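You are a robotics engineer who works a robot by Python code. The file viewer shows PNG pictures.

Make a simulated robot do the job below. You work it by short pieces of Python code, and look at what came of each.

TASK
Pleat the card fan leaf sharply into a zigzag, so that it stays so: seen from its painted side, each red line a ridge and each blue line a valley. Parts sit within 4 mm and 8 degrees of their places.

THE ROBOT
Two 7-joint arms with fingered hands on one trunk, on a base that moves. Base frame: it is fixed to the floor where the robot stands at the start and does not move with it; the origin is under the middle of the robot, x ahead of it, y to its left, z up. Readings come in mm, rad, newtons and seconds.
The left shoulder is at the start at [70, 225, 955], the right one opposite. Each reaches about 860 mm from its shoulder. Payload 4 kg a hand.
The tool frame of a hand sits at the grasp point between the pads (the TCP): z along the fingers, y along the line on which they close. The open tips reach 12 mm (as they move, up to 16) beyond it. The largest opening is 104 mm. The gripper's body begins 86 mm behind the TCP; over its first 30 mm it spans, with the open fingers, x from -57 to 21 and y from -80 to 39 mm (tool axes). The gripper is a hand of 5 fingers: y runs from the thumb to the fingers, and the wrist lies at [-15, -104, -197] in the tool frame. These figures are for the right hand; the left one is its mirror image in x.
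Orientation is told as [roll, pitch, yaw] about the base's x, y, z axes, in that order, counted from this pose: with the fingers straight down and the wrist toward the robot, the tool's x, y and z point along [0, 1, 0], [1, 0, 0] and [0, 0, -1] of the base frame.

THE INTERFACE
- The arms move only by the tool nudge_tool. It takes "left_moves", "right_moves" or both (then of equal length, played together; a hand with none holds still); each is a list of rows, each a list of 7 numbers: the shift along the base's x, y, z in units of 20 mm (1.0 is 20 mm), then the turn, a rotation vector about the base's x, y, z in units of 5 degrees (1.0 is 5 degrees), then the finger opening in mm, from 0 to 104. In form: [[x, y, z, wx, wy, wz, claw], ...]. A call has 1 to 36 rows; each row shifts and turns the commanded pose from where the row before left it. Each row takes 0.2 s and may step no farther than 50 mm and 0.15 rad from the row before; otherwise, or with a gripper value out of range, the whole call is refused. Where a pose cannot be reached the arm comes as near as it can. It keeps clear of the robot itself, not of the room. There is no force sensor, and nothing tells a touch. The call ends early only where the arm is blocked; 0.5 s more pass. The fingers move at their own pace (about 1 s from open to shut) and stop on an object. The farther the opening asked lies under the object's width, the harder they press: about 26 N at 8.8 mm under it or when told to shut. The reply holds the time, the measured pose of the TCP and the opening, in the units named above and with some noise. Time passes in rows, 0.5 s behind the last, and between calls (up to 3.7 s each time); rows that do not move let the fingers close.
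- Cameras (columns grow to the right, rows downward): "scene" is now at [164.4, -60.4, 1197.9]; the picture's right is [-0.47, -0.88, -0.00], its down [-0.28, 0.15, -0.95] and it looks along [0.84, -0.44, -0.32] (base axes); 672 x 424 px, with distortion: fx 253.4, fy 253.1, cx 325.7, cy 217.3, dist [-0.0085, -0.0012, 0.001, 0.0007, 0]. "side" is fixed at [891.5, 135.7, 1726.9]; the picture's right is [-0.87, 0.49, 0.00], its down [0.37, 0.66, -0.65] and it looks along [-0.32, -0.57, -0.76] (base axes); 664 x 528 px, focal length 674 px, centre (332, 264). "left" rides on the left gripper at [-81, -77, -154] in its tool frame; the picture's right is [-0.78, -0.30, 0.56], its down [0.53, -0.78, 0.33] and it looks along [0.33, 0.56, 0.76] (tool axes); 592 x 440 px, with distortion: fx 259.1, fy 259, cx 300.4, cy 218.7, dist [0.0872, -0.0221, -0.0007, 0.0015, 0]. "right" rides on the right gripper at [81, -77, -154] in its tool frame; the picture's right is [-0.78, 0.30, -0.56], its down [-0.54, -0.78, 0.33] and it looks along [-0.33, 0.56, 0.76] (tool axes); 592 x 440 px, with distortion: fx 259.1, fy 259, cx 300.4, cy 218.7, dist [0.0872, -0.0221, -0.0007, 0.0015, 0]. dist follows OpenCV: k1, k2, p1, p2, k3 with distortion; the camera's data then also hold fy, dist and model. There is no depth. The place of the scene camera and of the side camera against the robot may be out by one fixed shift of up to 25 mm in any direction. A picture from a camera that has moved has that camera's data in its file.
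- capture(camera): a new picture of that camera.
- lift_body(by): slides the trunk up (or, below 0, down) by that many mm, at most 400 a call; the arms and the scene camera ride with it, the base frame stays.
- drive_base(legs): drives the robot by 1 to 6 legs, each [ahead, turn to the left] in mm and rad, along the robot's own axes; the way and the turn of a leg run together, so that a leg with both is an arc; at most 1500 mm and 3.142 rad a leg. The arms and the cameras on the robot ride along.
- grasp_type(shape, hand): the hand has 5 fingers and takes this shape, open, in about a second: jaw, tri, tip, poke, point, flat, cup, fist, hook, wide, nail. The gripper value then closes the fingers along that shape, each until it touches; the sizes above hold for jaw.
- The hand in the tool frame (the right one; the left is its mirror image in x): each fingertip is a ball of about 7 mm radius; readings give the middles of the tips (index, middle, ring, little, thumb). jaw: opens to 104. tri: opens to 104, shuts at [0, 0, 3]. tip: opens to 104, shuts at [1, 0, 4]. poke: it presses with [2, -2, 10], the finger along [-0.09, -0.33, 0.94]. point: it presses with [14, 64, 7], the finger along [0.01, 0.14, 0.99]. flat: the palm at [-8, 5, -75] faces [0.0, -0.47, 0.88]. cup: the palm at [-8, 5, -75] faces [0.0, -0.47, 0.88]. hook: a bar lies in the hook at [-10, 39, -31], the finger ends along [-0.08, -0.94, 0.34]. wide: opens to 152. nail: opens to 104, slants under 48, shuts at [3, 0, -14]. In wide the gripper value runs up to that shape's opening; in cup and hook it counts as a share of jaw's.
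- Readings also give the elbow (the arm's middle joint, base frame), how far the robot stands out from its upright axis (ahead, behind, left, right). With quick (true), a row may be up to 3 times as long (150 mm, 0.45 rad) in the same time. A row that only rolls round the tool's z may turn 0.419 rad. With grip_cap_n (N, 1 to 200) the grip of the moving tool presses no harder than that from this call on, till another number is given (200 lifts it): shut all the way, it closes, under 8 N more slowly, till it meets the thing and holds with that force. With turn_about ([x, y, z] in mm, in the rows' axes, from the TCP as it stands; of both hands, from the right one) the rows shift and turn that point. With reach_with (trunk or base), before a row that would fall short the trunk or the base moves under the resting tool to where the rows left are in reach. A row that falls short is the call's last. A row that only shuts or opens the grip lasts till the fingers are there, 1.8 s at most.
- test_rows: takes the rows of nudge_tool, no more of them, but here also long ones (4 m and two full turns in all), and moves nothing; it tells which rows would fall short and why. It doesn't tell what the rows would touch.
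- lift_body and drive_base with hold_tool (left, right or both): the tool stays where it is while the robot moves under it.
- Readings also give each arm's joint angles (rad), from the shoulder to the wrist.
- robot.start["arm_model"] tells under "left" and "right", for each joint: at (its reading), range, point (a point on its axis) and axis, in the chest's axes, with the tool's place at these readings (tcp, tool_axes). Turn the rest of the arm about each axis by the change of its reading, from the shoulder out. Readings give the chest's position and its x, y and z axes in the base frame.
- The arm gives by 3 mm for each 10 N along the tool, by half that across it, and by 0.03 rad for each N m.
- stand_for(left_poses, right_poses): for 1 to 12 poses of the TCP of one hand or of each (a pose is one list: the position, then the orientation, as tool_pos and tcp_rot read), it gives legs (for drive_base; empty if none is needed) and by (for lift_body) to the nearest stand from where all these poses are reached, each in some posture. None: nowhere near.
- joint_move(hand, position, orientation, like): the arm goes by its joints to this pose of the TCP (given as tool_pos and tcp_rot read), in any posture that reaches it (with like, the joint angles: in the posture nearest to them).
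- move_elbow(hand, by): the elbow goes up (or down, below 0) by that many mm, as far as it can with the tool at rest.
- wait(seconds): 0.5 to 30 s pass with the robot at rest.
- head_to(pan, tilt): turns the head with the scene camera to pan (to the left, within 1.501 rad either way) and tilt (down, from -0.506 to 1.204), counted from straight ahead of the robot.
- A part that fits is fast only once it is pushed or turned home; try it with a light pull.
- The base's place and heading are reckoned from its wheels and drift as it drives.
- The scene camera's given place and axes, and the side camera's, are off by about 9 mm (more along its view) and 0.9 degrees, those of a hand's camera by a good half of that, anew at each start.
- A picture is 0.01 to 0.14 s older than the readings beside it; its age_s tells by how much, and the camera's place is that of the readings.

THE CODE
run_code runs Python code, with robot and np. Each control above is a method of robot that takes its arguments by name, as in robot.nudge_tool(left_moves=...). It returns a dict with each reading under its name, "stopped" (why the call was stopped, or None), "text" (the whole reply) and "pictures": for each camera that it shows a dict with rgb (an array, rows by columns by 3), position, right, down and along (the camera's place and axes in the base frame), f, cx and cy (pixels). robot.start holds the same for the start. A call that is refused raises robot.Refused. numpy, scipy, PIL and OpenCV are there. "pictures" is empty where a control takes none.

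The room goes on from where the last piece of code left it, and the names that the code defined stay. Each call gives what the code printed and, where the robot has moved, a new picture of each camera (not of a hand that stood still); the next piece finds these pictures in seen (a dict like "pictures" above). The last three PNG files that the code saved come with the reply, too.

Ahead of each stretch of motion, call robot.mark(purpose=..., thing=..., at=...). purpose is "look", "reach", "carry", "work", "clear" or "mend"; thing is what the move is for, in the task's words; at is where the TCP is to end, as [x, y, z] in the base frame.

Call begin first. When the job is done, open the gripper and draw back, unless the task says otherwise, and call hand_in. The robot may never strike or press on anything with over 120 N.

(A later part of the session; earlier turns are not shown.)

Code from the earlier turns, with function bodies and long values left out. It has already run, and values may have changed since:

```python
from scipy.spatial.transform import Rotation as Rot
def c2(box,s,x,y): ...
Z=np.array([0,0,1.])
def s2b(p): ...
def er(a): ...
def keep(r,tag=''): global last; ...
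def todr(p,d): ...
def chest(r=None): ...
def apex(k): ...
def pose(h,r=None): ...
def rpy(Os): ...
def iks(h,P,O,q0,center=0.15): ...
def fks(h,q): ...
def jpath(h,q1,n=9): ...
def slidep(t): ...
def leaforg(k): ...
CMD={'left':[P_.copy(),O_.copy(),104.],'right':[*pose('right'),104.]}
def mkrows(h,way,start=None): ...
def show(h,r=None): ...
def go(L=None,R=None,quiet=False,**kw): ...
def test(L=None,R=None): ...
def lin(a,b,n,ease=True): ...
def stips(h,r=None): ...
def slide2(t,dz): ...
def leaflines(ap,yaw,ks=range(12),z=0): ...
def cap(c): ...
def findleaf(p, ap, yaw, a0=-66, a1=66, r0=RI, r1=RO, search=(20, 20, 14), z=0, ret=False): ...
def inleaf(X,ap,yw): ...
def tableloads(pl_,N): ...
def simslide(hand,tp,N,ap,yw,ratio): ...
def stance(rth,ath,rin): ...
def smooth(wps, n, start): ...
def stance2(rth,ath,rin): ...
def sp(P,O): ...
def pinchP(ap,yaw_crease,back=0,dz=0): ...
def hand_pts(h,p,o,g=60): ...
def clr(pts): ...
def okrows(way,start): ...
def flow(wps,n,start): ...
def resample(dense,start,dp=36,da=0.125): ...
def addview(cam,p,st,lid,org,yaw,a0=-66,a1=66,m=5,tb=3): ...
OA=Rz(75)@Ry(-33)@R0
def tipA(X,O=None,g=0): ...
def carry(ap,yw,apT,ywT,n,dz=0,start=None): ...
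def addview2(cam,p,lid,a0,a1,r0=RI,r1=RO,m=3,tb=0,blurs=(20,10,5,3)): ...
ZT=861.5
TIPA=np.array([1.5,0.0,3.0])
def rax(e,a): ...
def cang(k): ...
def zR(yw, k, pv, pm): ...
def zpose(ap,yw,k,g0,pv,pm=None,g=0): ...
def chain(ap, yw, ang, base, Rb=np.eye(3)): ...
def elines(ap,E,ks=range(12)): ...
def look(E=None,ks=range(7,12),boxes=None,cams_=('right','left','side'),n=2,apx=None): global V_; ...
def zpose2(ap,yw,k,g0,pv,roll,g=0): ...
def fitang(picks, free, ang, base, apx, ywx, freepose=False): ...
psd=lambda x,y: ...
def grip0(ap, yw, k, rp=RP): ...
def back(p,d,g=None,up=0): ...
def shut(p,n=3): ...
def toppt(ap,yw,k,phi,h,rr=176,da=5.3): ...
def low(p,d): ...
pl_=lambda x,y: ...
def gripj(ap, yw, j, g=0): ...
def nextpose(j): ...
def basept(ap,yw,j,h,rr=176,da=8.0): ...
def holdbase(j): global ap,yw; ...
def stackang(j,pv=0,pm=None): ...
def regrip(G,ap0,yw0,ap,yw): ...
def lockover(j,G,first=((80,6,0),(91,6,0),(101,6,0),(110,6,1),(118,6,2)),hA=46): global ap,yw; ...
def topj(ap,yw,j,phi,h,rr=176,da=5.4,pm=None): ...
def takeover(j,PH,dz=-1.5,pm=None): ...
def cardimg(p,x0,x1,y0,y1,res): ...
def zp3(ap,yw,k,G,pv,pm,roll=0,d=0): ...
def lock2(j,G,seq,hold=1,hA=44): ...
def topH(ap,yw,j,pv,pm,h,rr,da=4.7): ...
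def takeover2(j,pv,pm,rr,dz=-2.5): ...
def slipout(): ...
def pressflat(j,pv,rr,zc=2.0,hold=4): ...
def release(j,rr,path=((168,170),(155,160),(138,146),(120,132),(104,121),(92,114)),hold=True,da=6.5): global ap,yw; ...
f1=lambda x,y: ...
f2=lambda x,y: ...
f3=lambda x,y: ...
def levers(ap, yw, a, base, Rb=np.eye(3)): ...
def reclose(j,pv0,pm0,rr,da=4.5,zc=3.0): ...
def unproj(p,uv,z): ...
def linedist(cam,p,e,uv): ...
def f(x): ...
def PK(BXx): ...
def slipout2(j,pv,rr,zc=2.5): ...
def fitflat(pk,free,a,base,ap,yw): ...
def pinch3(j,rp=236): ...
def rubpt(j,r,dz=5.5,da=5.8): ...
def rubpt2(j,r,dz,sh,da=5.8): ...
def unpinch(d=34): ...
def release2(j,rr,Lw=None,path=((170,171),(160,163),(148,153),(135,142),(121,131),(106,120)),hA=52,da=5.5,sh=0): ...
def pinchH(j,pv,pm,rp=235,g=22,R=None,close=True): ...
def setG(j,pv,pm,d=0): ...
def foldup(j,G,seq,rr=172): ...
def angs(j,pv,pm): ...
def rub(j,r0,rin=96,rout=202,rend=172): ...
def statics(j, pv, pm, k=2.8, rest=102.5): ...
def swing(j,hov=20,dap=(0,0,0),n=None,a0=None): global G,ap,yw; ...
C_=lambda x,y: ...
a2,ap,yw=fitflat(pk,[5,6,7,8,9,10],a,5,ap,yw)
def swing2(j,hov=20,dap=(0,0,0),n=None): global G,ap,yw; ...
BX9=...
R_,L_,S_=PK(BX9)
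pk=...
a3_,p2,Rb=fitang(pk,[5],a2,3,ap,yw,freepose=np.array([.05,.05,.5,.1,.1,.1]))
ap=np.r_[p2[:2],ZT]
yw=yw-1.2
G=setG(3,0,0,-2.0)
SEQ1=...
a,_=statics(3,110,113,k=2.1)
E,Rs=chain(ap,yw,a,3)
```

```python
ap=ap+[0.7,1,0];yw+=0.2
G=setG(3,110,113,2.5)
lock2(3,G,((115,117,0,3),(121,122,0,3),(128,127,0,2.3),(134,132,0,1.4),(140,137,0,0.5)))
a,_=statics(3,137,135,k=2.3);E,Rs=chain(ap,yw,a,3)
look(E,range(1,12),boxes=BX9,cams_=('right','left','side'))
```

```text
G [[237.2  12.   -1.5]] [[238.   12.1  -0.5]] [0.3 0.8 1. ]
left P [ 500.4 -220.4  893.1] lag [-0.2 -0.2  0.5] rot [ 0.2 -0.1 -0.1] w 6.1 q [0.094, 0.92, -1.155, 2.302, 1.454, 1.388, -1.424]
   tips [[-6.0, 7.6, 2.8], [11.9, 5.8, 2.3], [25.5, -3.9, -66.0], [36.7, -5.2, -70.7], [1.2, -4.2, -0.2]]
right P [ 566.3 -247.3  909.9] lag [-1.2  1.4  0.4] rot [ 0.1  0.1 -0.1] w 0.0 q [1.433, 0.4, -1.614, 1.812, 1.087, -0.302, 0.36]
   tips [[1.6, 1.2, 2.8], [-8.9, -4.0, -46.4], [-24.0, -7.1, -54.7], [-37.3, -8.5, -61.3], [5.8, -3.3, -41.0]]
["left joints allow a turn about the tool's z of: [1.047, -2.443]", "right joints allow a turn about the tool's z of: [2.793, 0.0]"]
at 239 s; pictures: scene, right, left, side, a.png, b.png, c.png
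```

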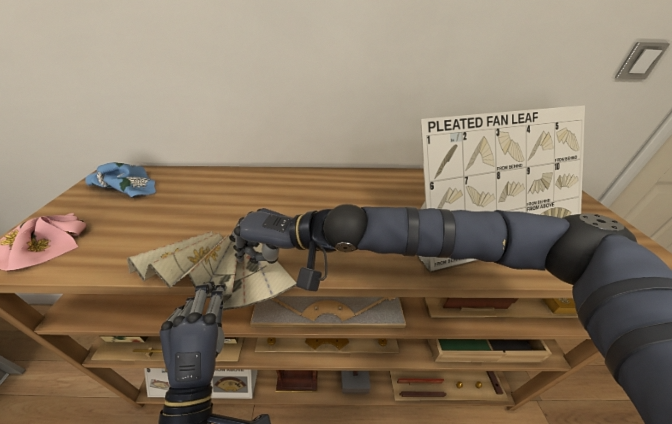

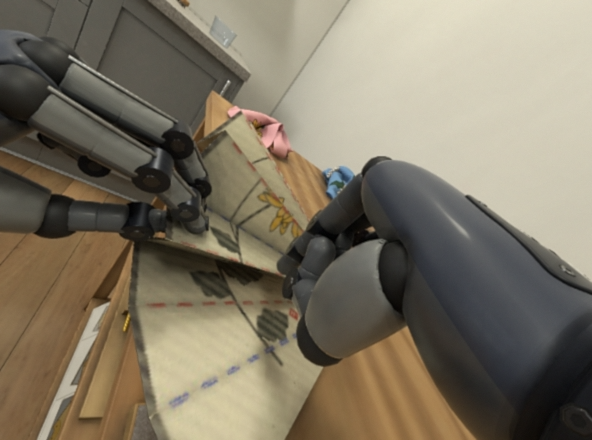

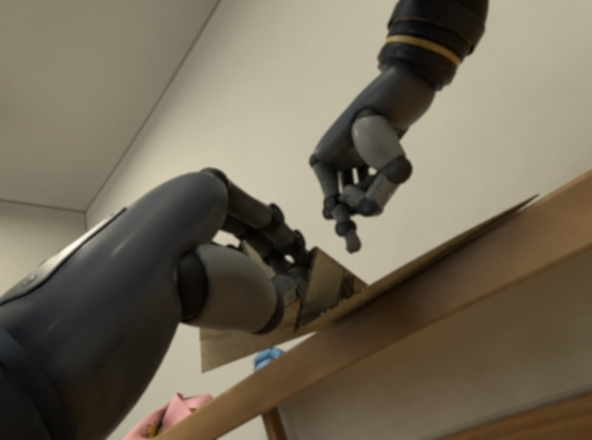

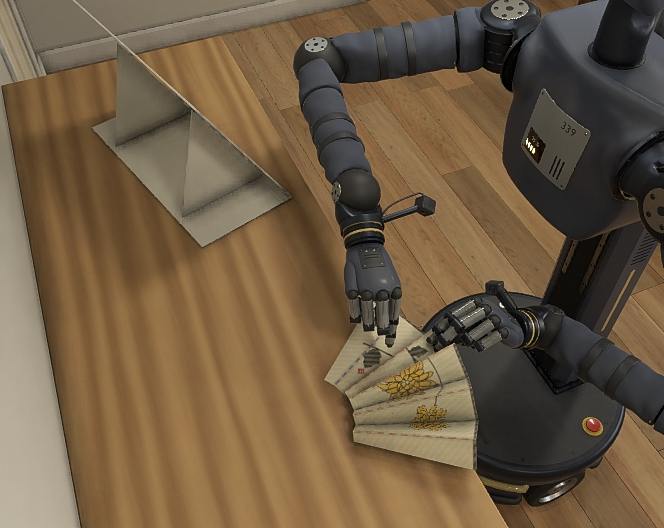

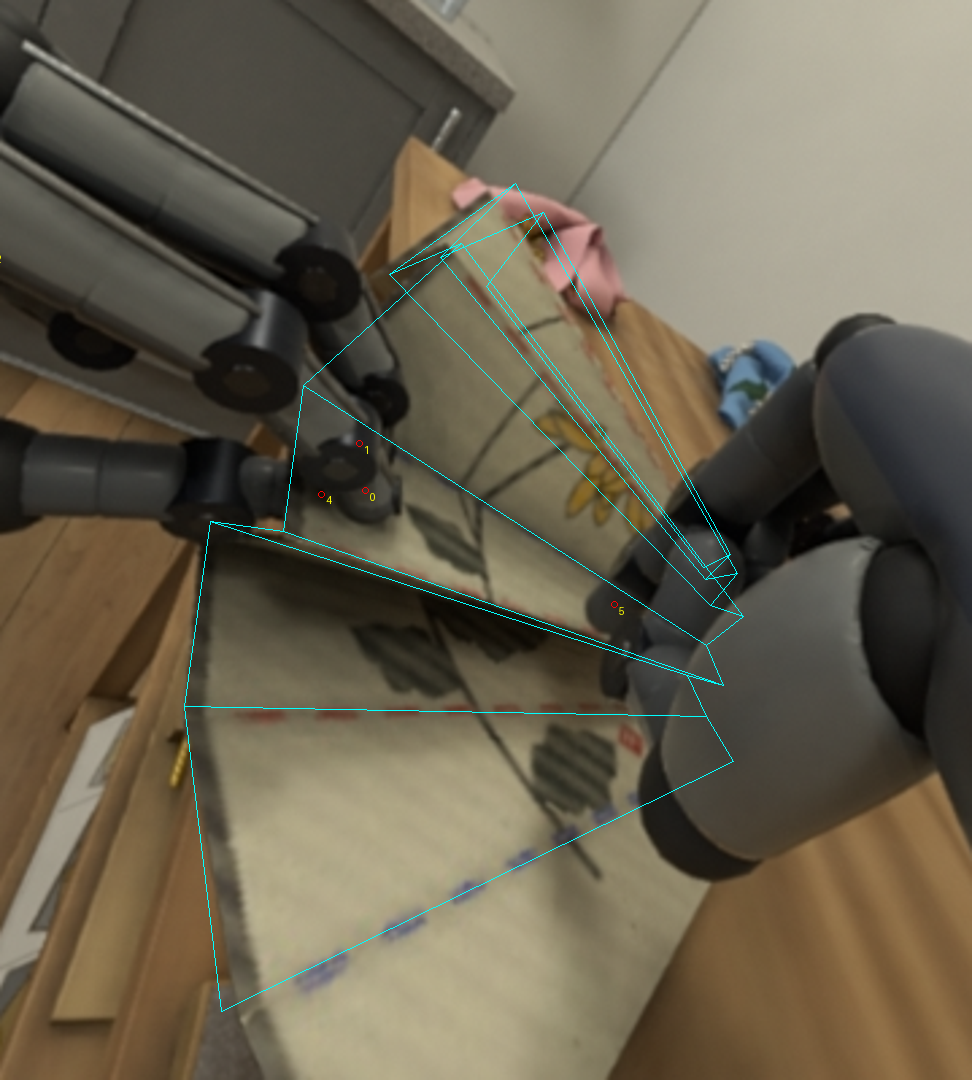

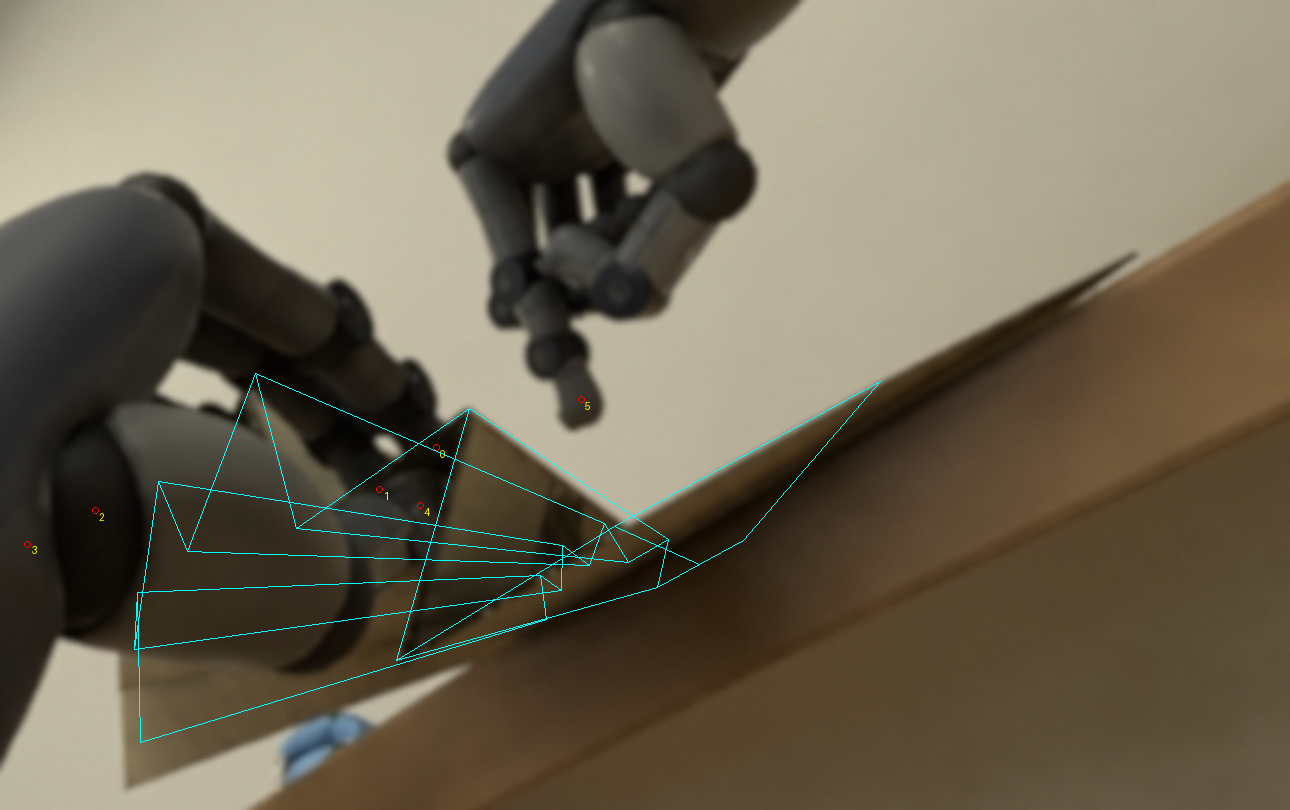

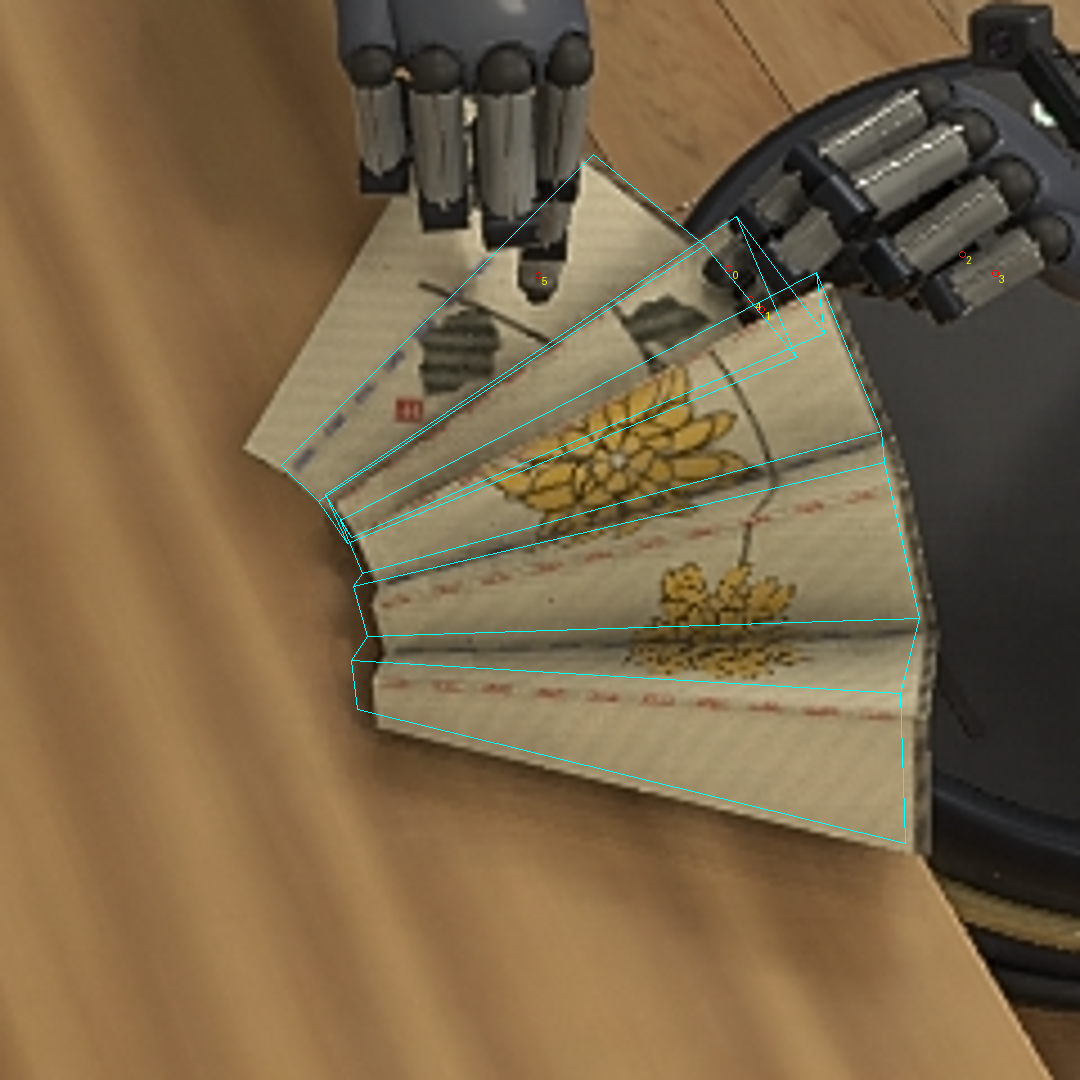

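```python
ap=ap+[-0.5,1.5,0];yw+=0.5
takeover2(3,137,135,172)
slipout2(3,140,172)
a,_=statics(3,172,172,k=2.3);E,Rs=chain(ap,yw,a,3)
look(E,range(1,12),boxes=BX9,cams_=('right','scene','side'))
```

```text
top [[170.2  34.1  25.9]]
right P [ 565.6 -218.2  892.2] lag [-0.7  1.8  2.2] rot [ 0.3 -0.1 -0.1] w 0.0 q [1.361, 0.316, -1.583, 1.745, 0.997, -0.326, 0.387]
   tips [[1.6, 1.2, 2.8], [-8.9, -4.0, -46.4], [-24.0, -7.1, -54.7], [-37.3, -8.5, -61.3], [5.8, -3.3, -41.0]]
["right joints allow a turn about the tool's z of: [1.745, 0.0]"]
left P [ 463.  -238.4  864.9] lag [-0.1 -0.7  1.4] rot [-0.   0.1 -0.2] w 23.9 q [0.037, 0.775, -1.236, 2.121, 1.183, 1.557, -1.332]
   tips [[-8.7, 17.4, 4.3], [8.8, 17.8, 3.4], [25.4, -7.3, -55.7], [36.4, -8.6, -62.8], [0.4, -18.2, 2.0]]
right P [ 563.6 -227.5  872.5] lag [-2.3  0.7  6. ] rot [ 0.5 -0.2  0. ] w 0.0 q [1.318, 0.335, -1.593, 1.747, 0.967, -0.297, 0.37]
   tips [[2.5, 2.3, 2.7], [-8.9, -4.0, -46.4], [-24.0, -7.1, -54.7], [-37.3, -8.5, -61.3], [5.8, -3.3, -41.0]]
["left joints allow a turn about the tool's z of: [1.396, -2.094]", "right joints allow a turn about the tool's z of: [1.745, 0.0]"]
[174.   35.8  10. ]
at 243 s; pictures: scene, right, left, side, a.png, b.png, c.png
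```

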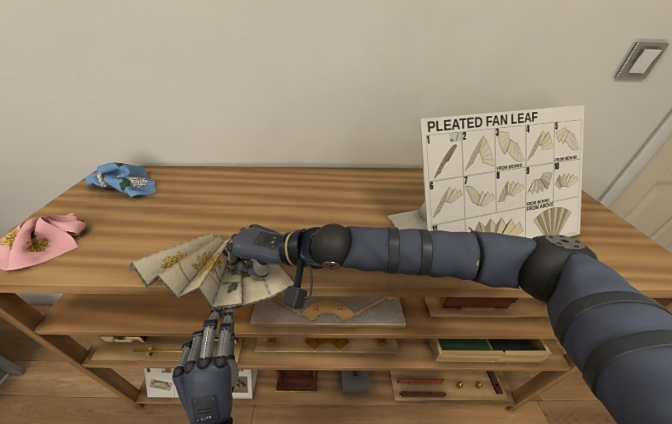

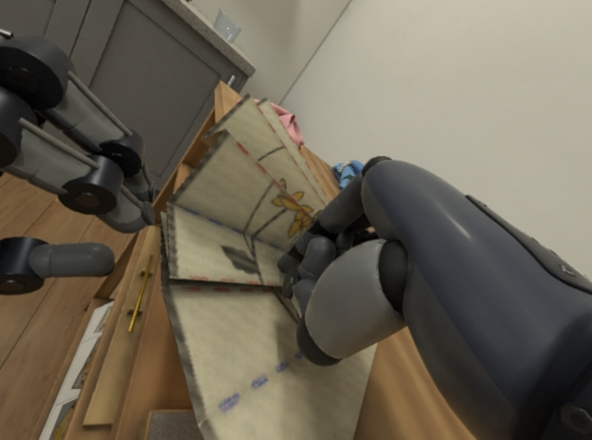

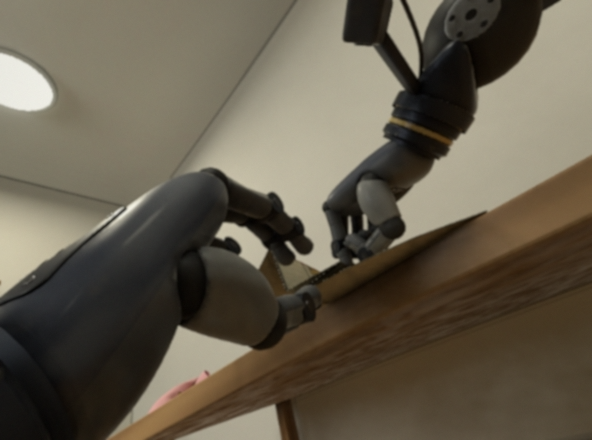

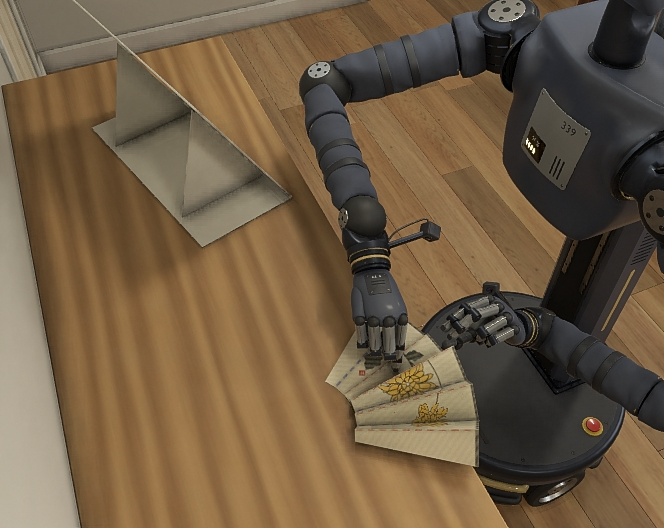

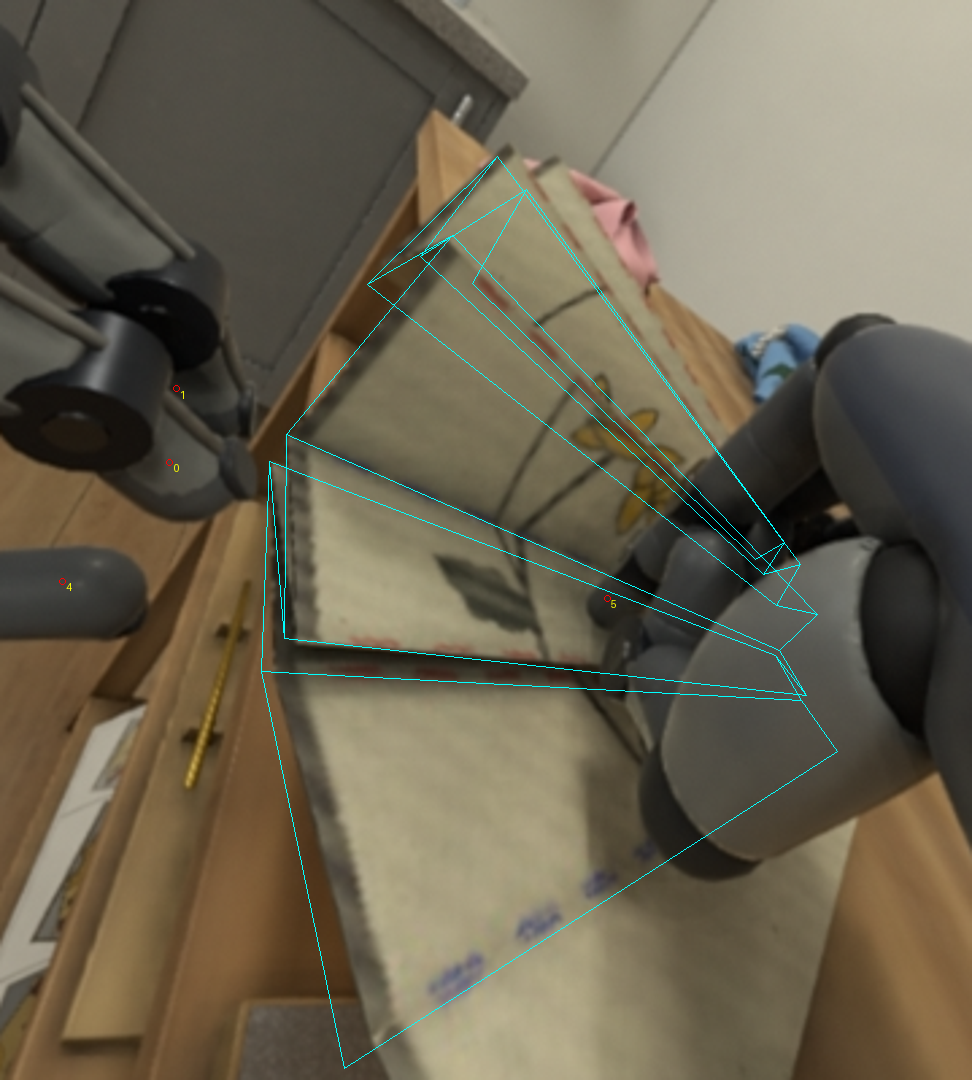

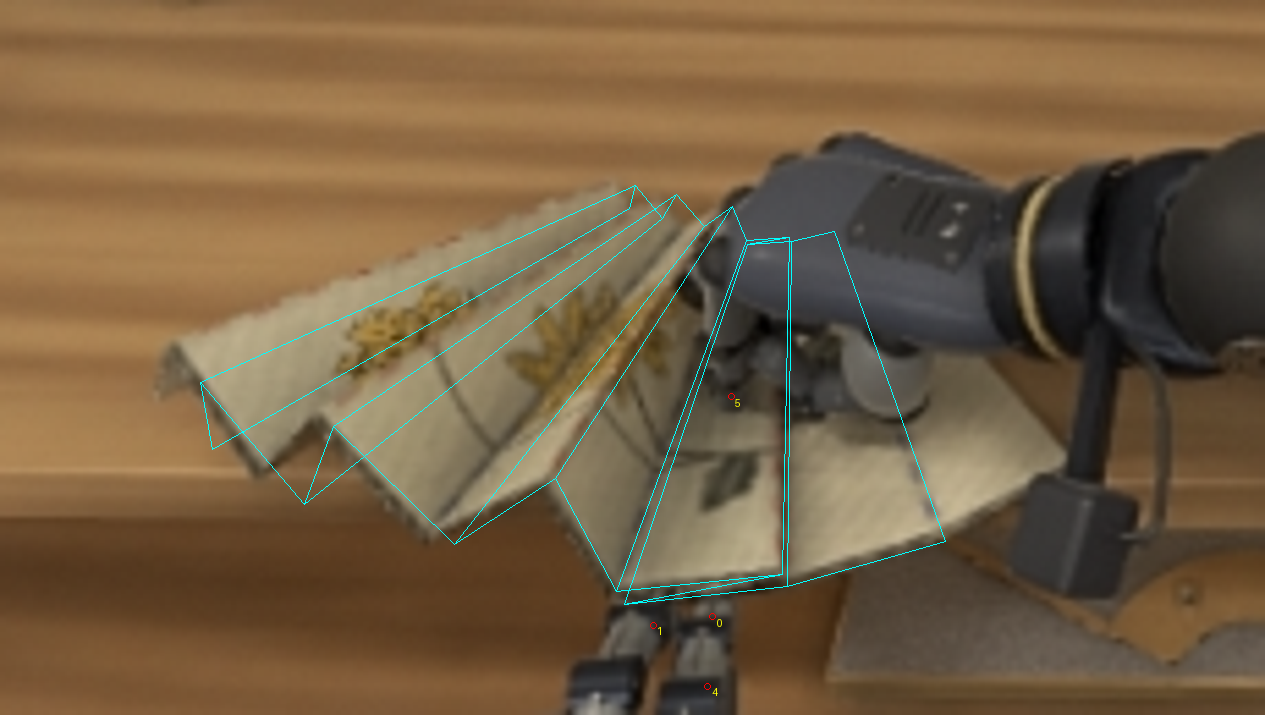

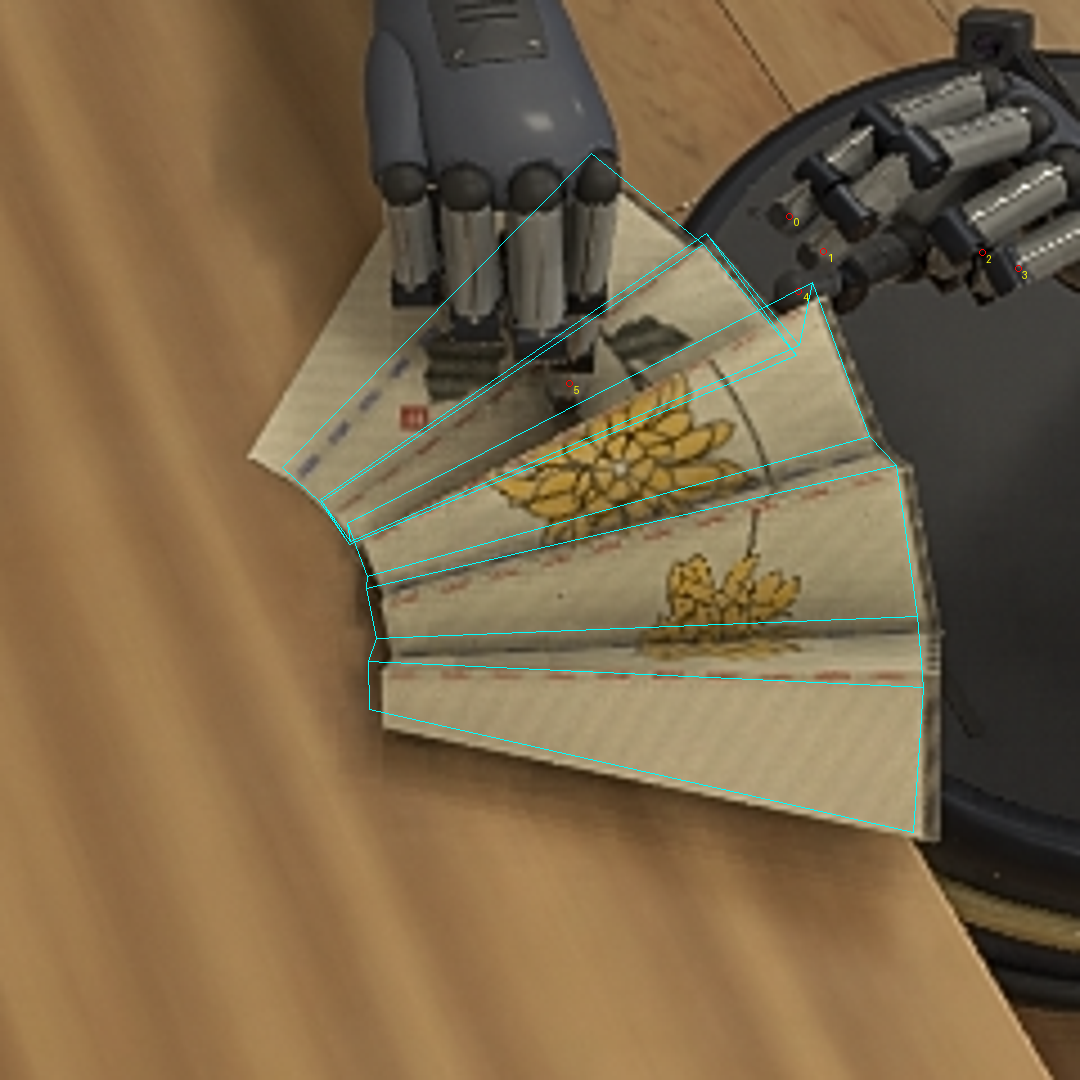

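```python
R_,L_,S_=PK(BX9);C_=lambda x,y:c2(*BX9['scene'],x,y)
pk=[(V_['right'],4,250,R_(293,643)),(V_['right'],2,250,R_(272,672)),(V_['right'],1,250,R_(372,1043)),(V_['right'],5,250,R_(289,438)),(V_['right'],6,250,R_(446,240)),(V_['right'],7,250,R_(394,251)),(V_['right'],8,250,R_(510,144)),(V_['right'],10,250,R_(557,156)),
(V_['side'],0,85,S_(247,456)),(V_['side'],6,250,S_(827,298)),(V_['side'],8,250,S_(912,468)),(V_['side'],11,250,S_(940,841)),(V_['side'],11,85,S_(383,727)),(V_['side'],10,250,S_(940,677)),(V_['side'],9,250,S_(942,632)),
(V_['scene'],6,250,C_(549,485)),(V_['scene'],7,250,C_(428,545)),(V_['scene'],8,250,C_(314,416)),(V_['scene'],9,250,C_(259,478)),(V_['scene'],10,250,C_(167,342)),(V_['scene'],11,250,C_(154,398)),(V_['scene'],0,250,C_(1075,458))]
a2,ap,yw=fitflat(pk,[5,6,7,8,9,10],a,3,ap,yw);print(ap,yw,inleaf(stips('right'),ap,yw)[0].round(1),inleaf(stips('left'),ap,yw).round(1))
E,Rs=chain(ap,yw,a2,3);print((E[5:,2]*250).round(0),levers(ap,yw,a2,3))
```

```text
angles [ 8.210e+01 -1.098e+02  8.400e+01 -1.019e+02  1.016e+02 -1.035e+02
  2.000e-01  1.010e+01 -1.000e-01 -1.000e-01 -4.000e-01  1.900e+00] res [ 0.9 -1.1  0.4  0.  -0.3  0.5 -1.4 -0.2 -0.2 -0.6 -5.1  2.1  0.1 -4.5
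 -0.7 -2.8 -1.2  1.2 -2.6 -1.6 -1.   0.6 -1.1  0.3 -0.7  0.7 -1.1 -0.2
 -1.2  0.4 -0.  -0.5 -0.4 -2.2 -1.2 -1.  -0.2 -0.  -0.4  0.1  0.4  0.5
 -0.1  1.1]
[ 734.79602768 -191.36865856  861.5       ] -206.58059359237902 [175.7  37.1  10. ] [[272.   38.3  20.8]
 [272.2  34.6  21.2]
 [331.6  31.6  -3.8]
 [339.4  29.8  -5.1]
 [273.9  36.3 -14.8]]
[ 7. 59. 33. 74. 35. 74. 32.] {3: -8.191894401918109, 4: -14.713499930483508, 5: -9.111069440046952, 6: -8.183098280443723, 7: -4.752689647262436, 8: -2.669443335441875, 9: -1.22828876482688, 10: -0.27155732704691343}
at 243 s; pictures: none, as the robot has not moved
```

```python
ap=ap+[-1,0,0]
print(inleaf(CMD['right'][0]+OA@TIPA,ap,yw))
pinch3(3,rp=234)
if 6<last['left_grip_width']<13: rub(3,174,rout=201)
E,Rs=chain(ap,yw,a2,3)
look(E,range(1,12),boxes=BX9,cams_=('right','scene','side'))
```

```text
[[172.52501996  38.22193857   2.5       ]]
left P [ 500.8 -230.   863.7] lag [0.7 0.5 0.2] rot [ 0.  -0.  -0.3] w 10.6 q [0.089, 0.75, -1.175, 2.066, 1.257, 1.52, -1.311]
   tips [[-8.0, 9.3, 2.3], [7.9, 9.5, 1.8], [24.6, -5.5, -65.0], [36.7, -6.0, -70.2], [-0.8, -7.9, 0.0]]
["left joints allow a turn about the tool's z of: [1.571, -2.618]"]
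[[234.   38.   11.5]
 [234.5  34.1  11.7]
 [302.1  31.3  -3.3]
 [308.5  29.1  -3.8]
 [236.2  36.2  -5.7]]
right P [ 568.3 -228.9  871.9] lag [1.7 1.5 5.2] rot [ 0.5 -0.3 -0.2] w 0.0 q [1.314, 0.34, -1.599, 1.738, 0.976, -0.284, 0.356]
   tips [[2.1, 2.0, 4.0], [-8.9, -4.0, -46.4], [-24.0, -7.1, -54.7], [-37.3, -8.5, -61.3], [5.8, -3.3, -41.0]]
["right joints allow a turn about the tool's z of: [1.745, 0.0]"]
[169.7  37.9   8.2] [[234.1  38.2  10.9]
 [233.3  33.7  11. ]
 [235.9  36.2  -6. ]] 10.0
at 253 s; pictures: scene, right, left, side, a.png, b.png, c.png
```

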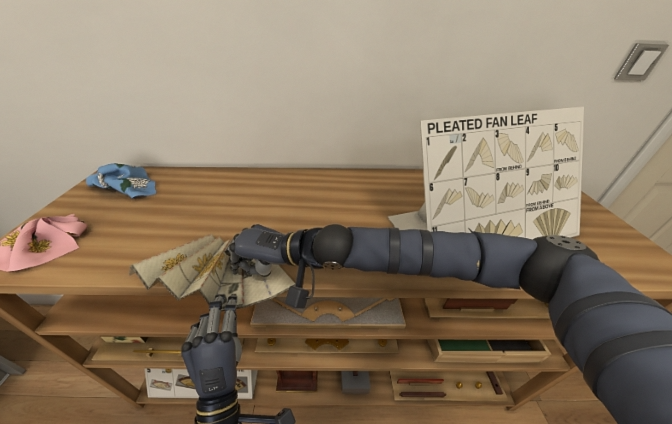

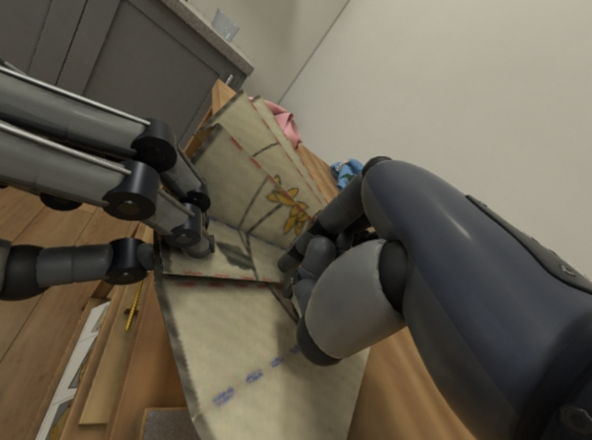

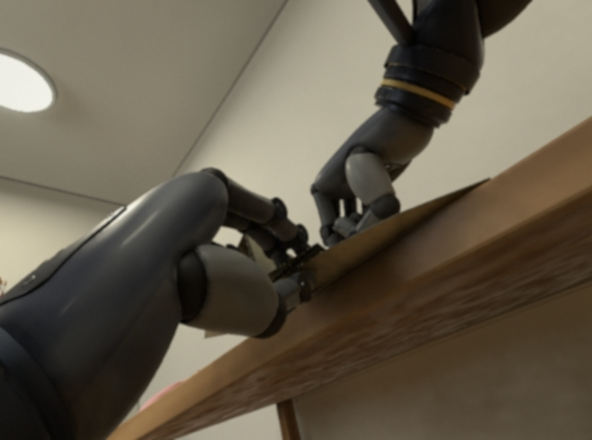

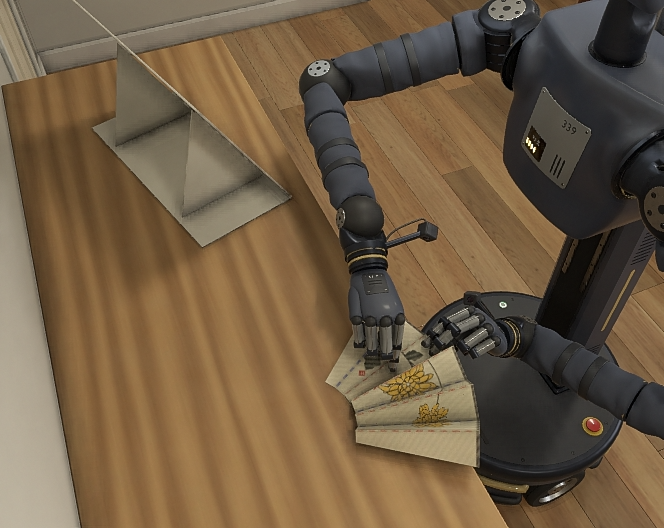

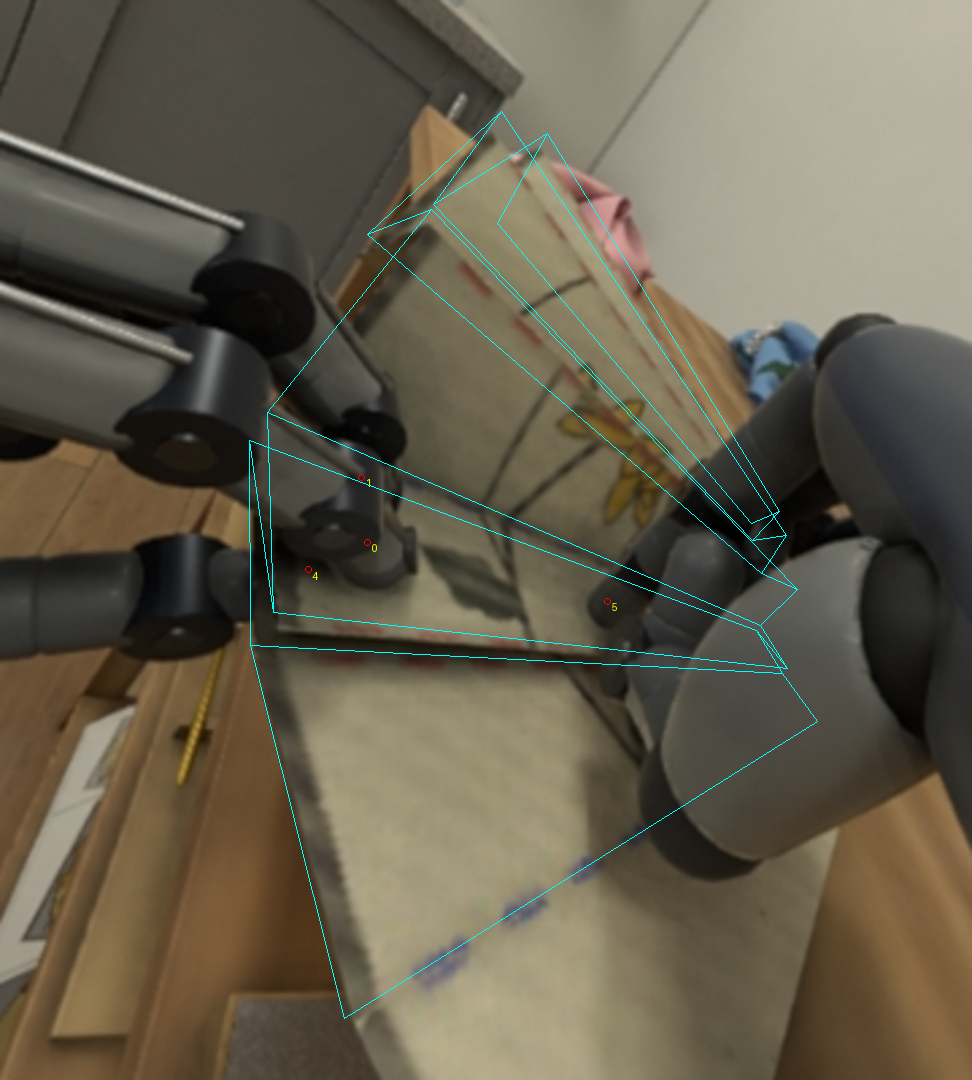

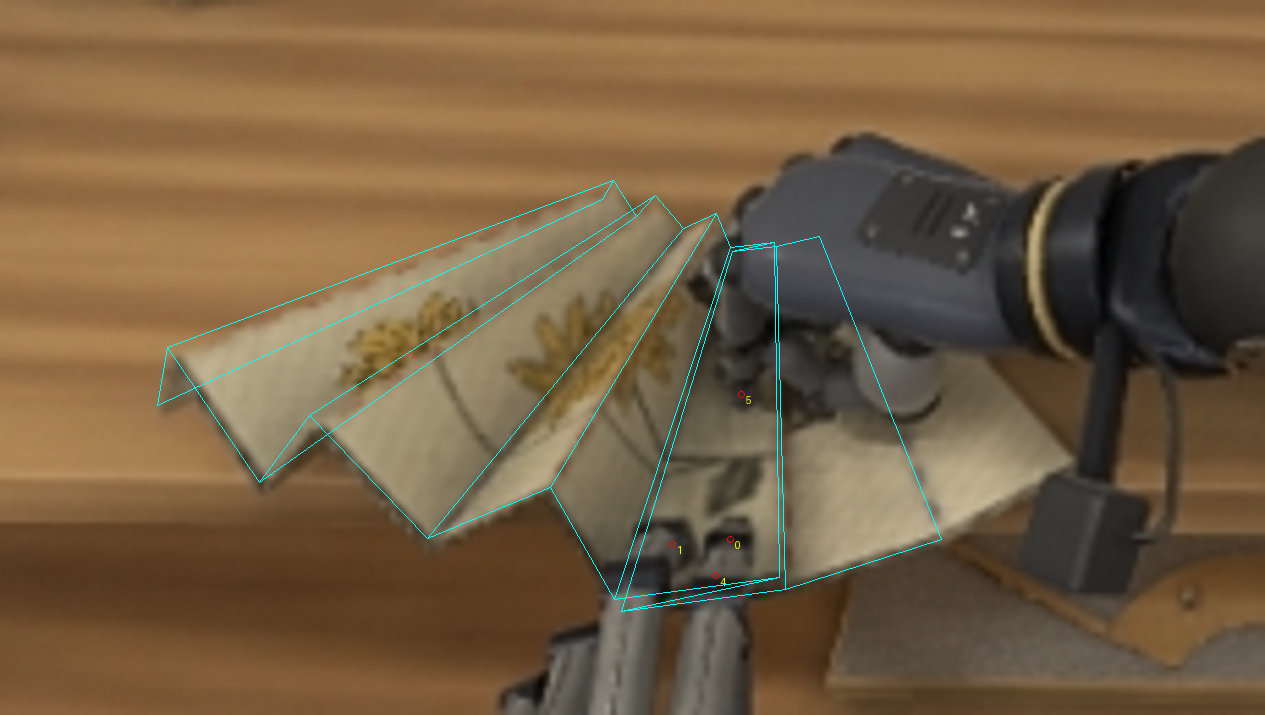

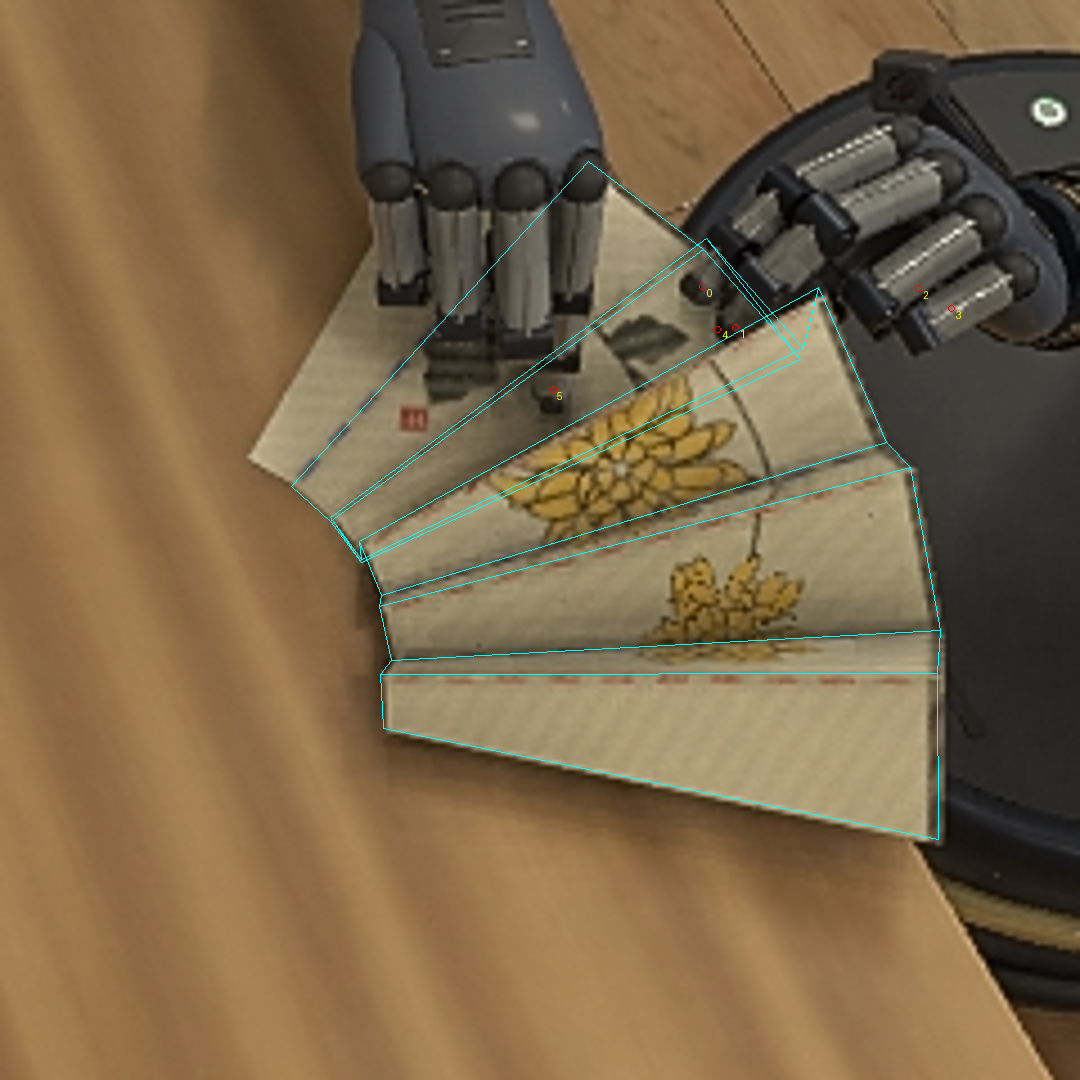

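```python
release2(3,170,unpinch(38),sh=12,hA=58,path=((170,171),(160,163),(148,153),(135,142),(121,131),(104,121)))
a=np.array([0,0,0,93,-109,97,-104,101,-102,102,-103.])
Rb0=rax(er(yw+cang(3)),33)
E,Rs=chain(ap,yw,a,3,Rb0);print((E[:,2]*250).round(0))
BXA={'side':((270,260,510,520),4.2),'right':((20,40,420,440),2.5),'left':((160,110,590,380),3),'scene':((90,200,330,330),5.2)}
look(E,range(0,12),boxes=BXA,cams_=('right','scene','side'))
```

```text
left P [ 462.2 -237.   862.3] lag [-0.4 -0.2 -1.2] rot [ 0.  -0.1 -0. ] w 21.7 q [0.026, 0.756, -1.225, 2.11, 1.175, 1.571, -1.353]
   tips [[-8.5, 17.7, 4.3], [9.4, 17.8, 4.1], [25.0, -6.7, -56.0], [37.3, -7.6, -62.1], [-0.4, -19.1, 2.4]]
right P [ 570.2 -212.4  923.2] lag [ 0.  -0.1  1.2] rot [ 0.1 -0.  -0.1] w 0.0 q [1.426, 0.293, -1.566, 1.735, 1.079, -0.356, 0.374]
   tips [[3.3, -2.6, 1.7], [-8.9, -4.0, -46.4], [-24.0, -7.1, -54.7], [-37.3, -8.5, -61.3], [5.8, -3.3, -41.0]]
["left joints allow a turn about the tool's z of: [1.396, -2.094]", "right joints allow a turn about the tool's z of: [2.793, 0.0]"]
[ 80.  55.  28.  -0.  45.   5.  43.  -2.  33. -12.  23. -23.]
at 256 s; pictures: scene, right, left, side, a.png, b.png, c.png
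```

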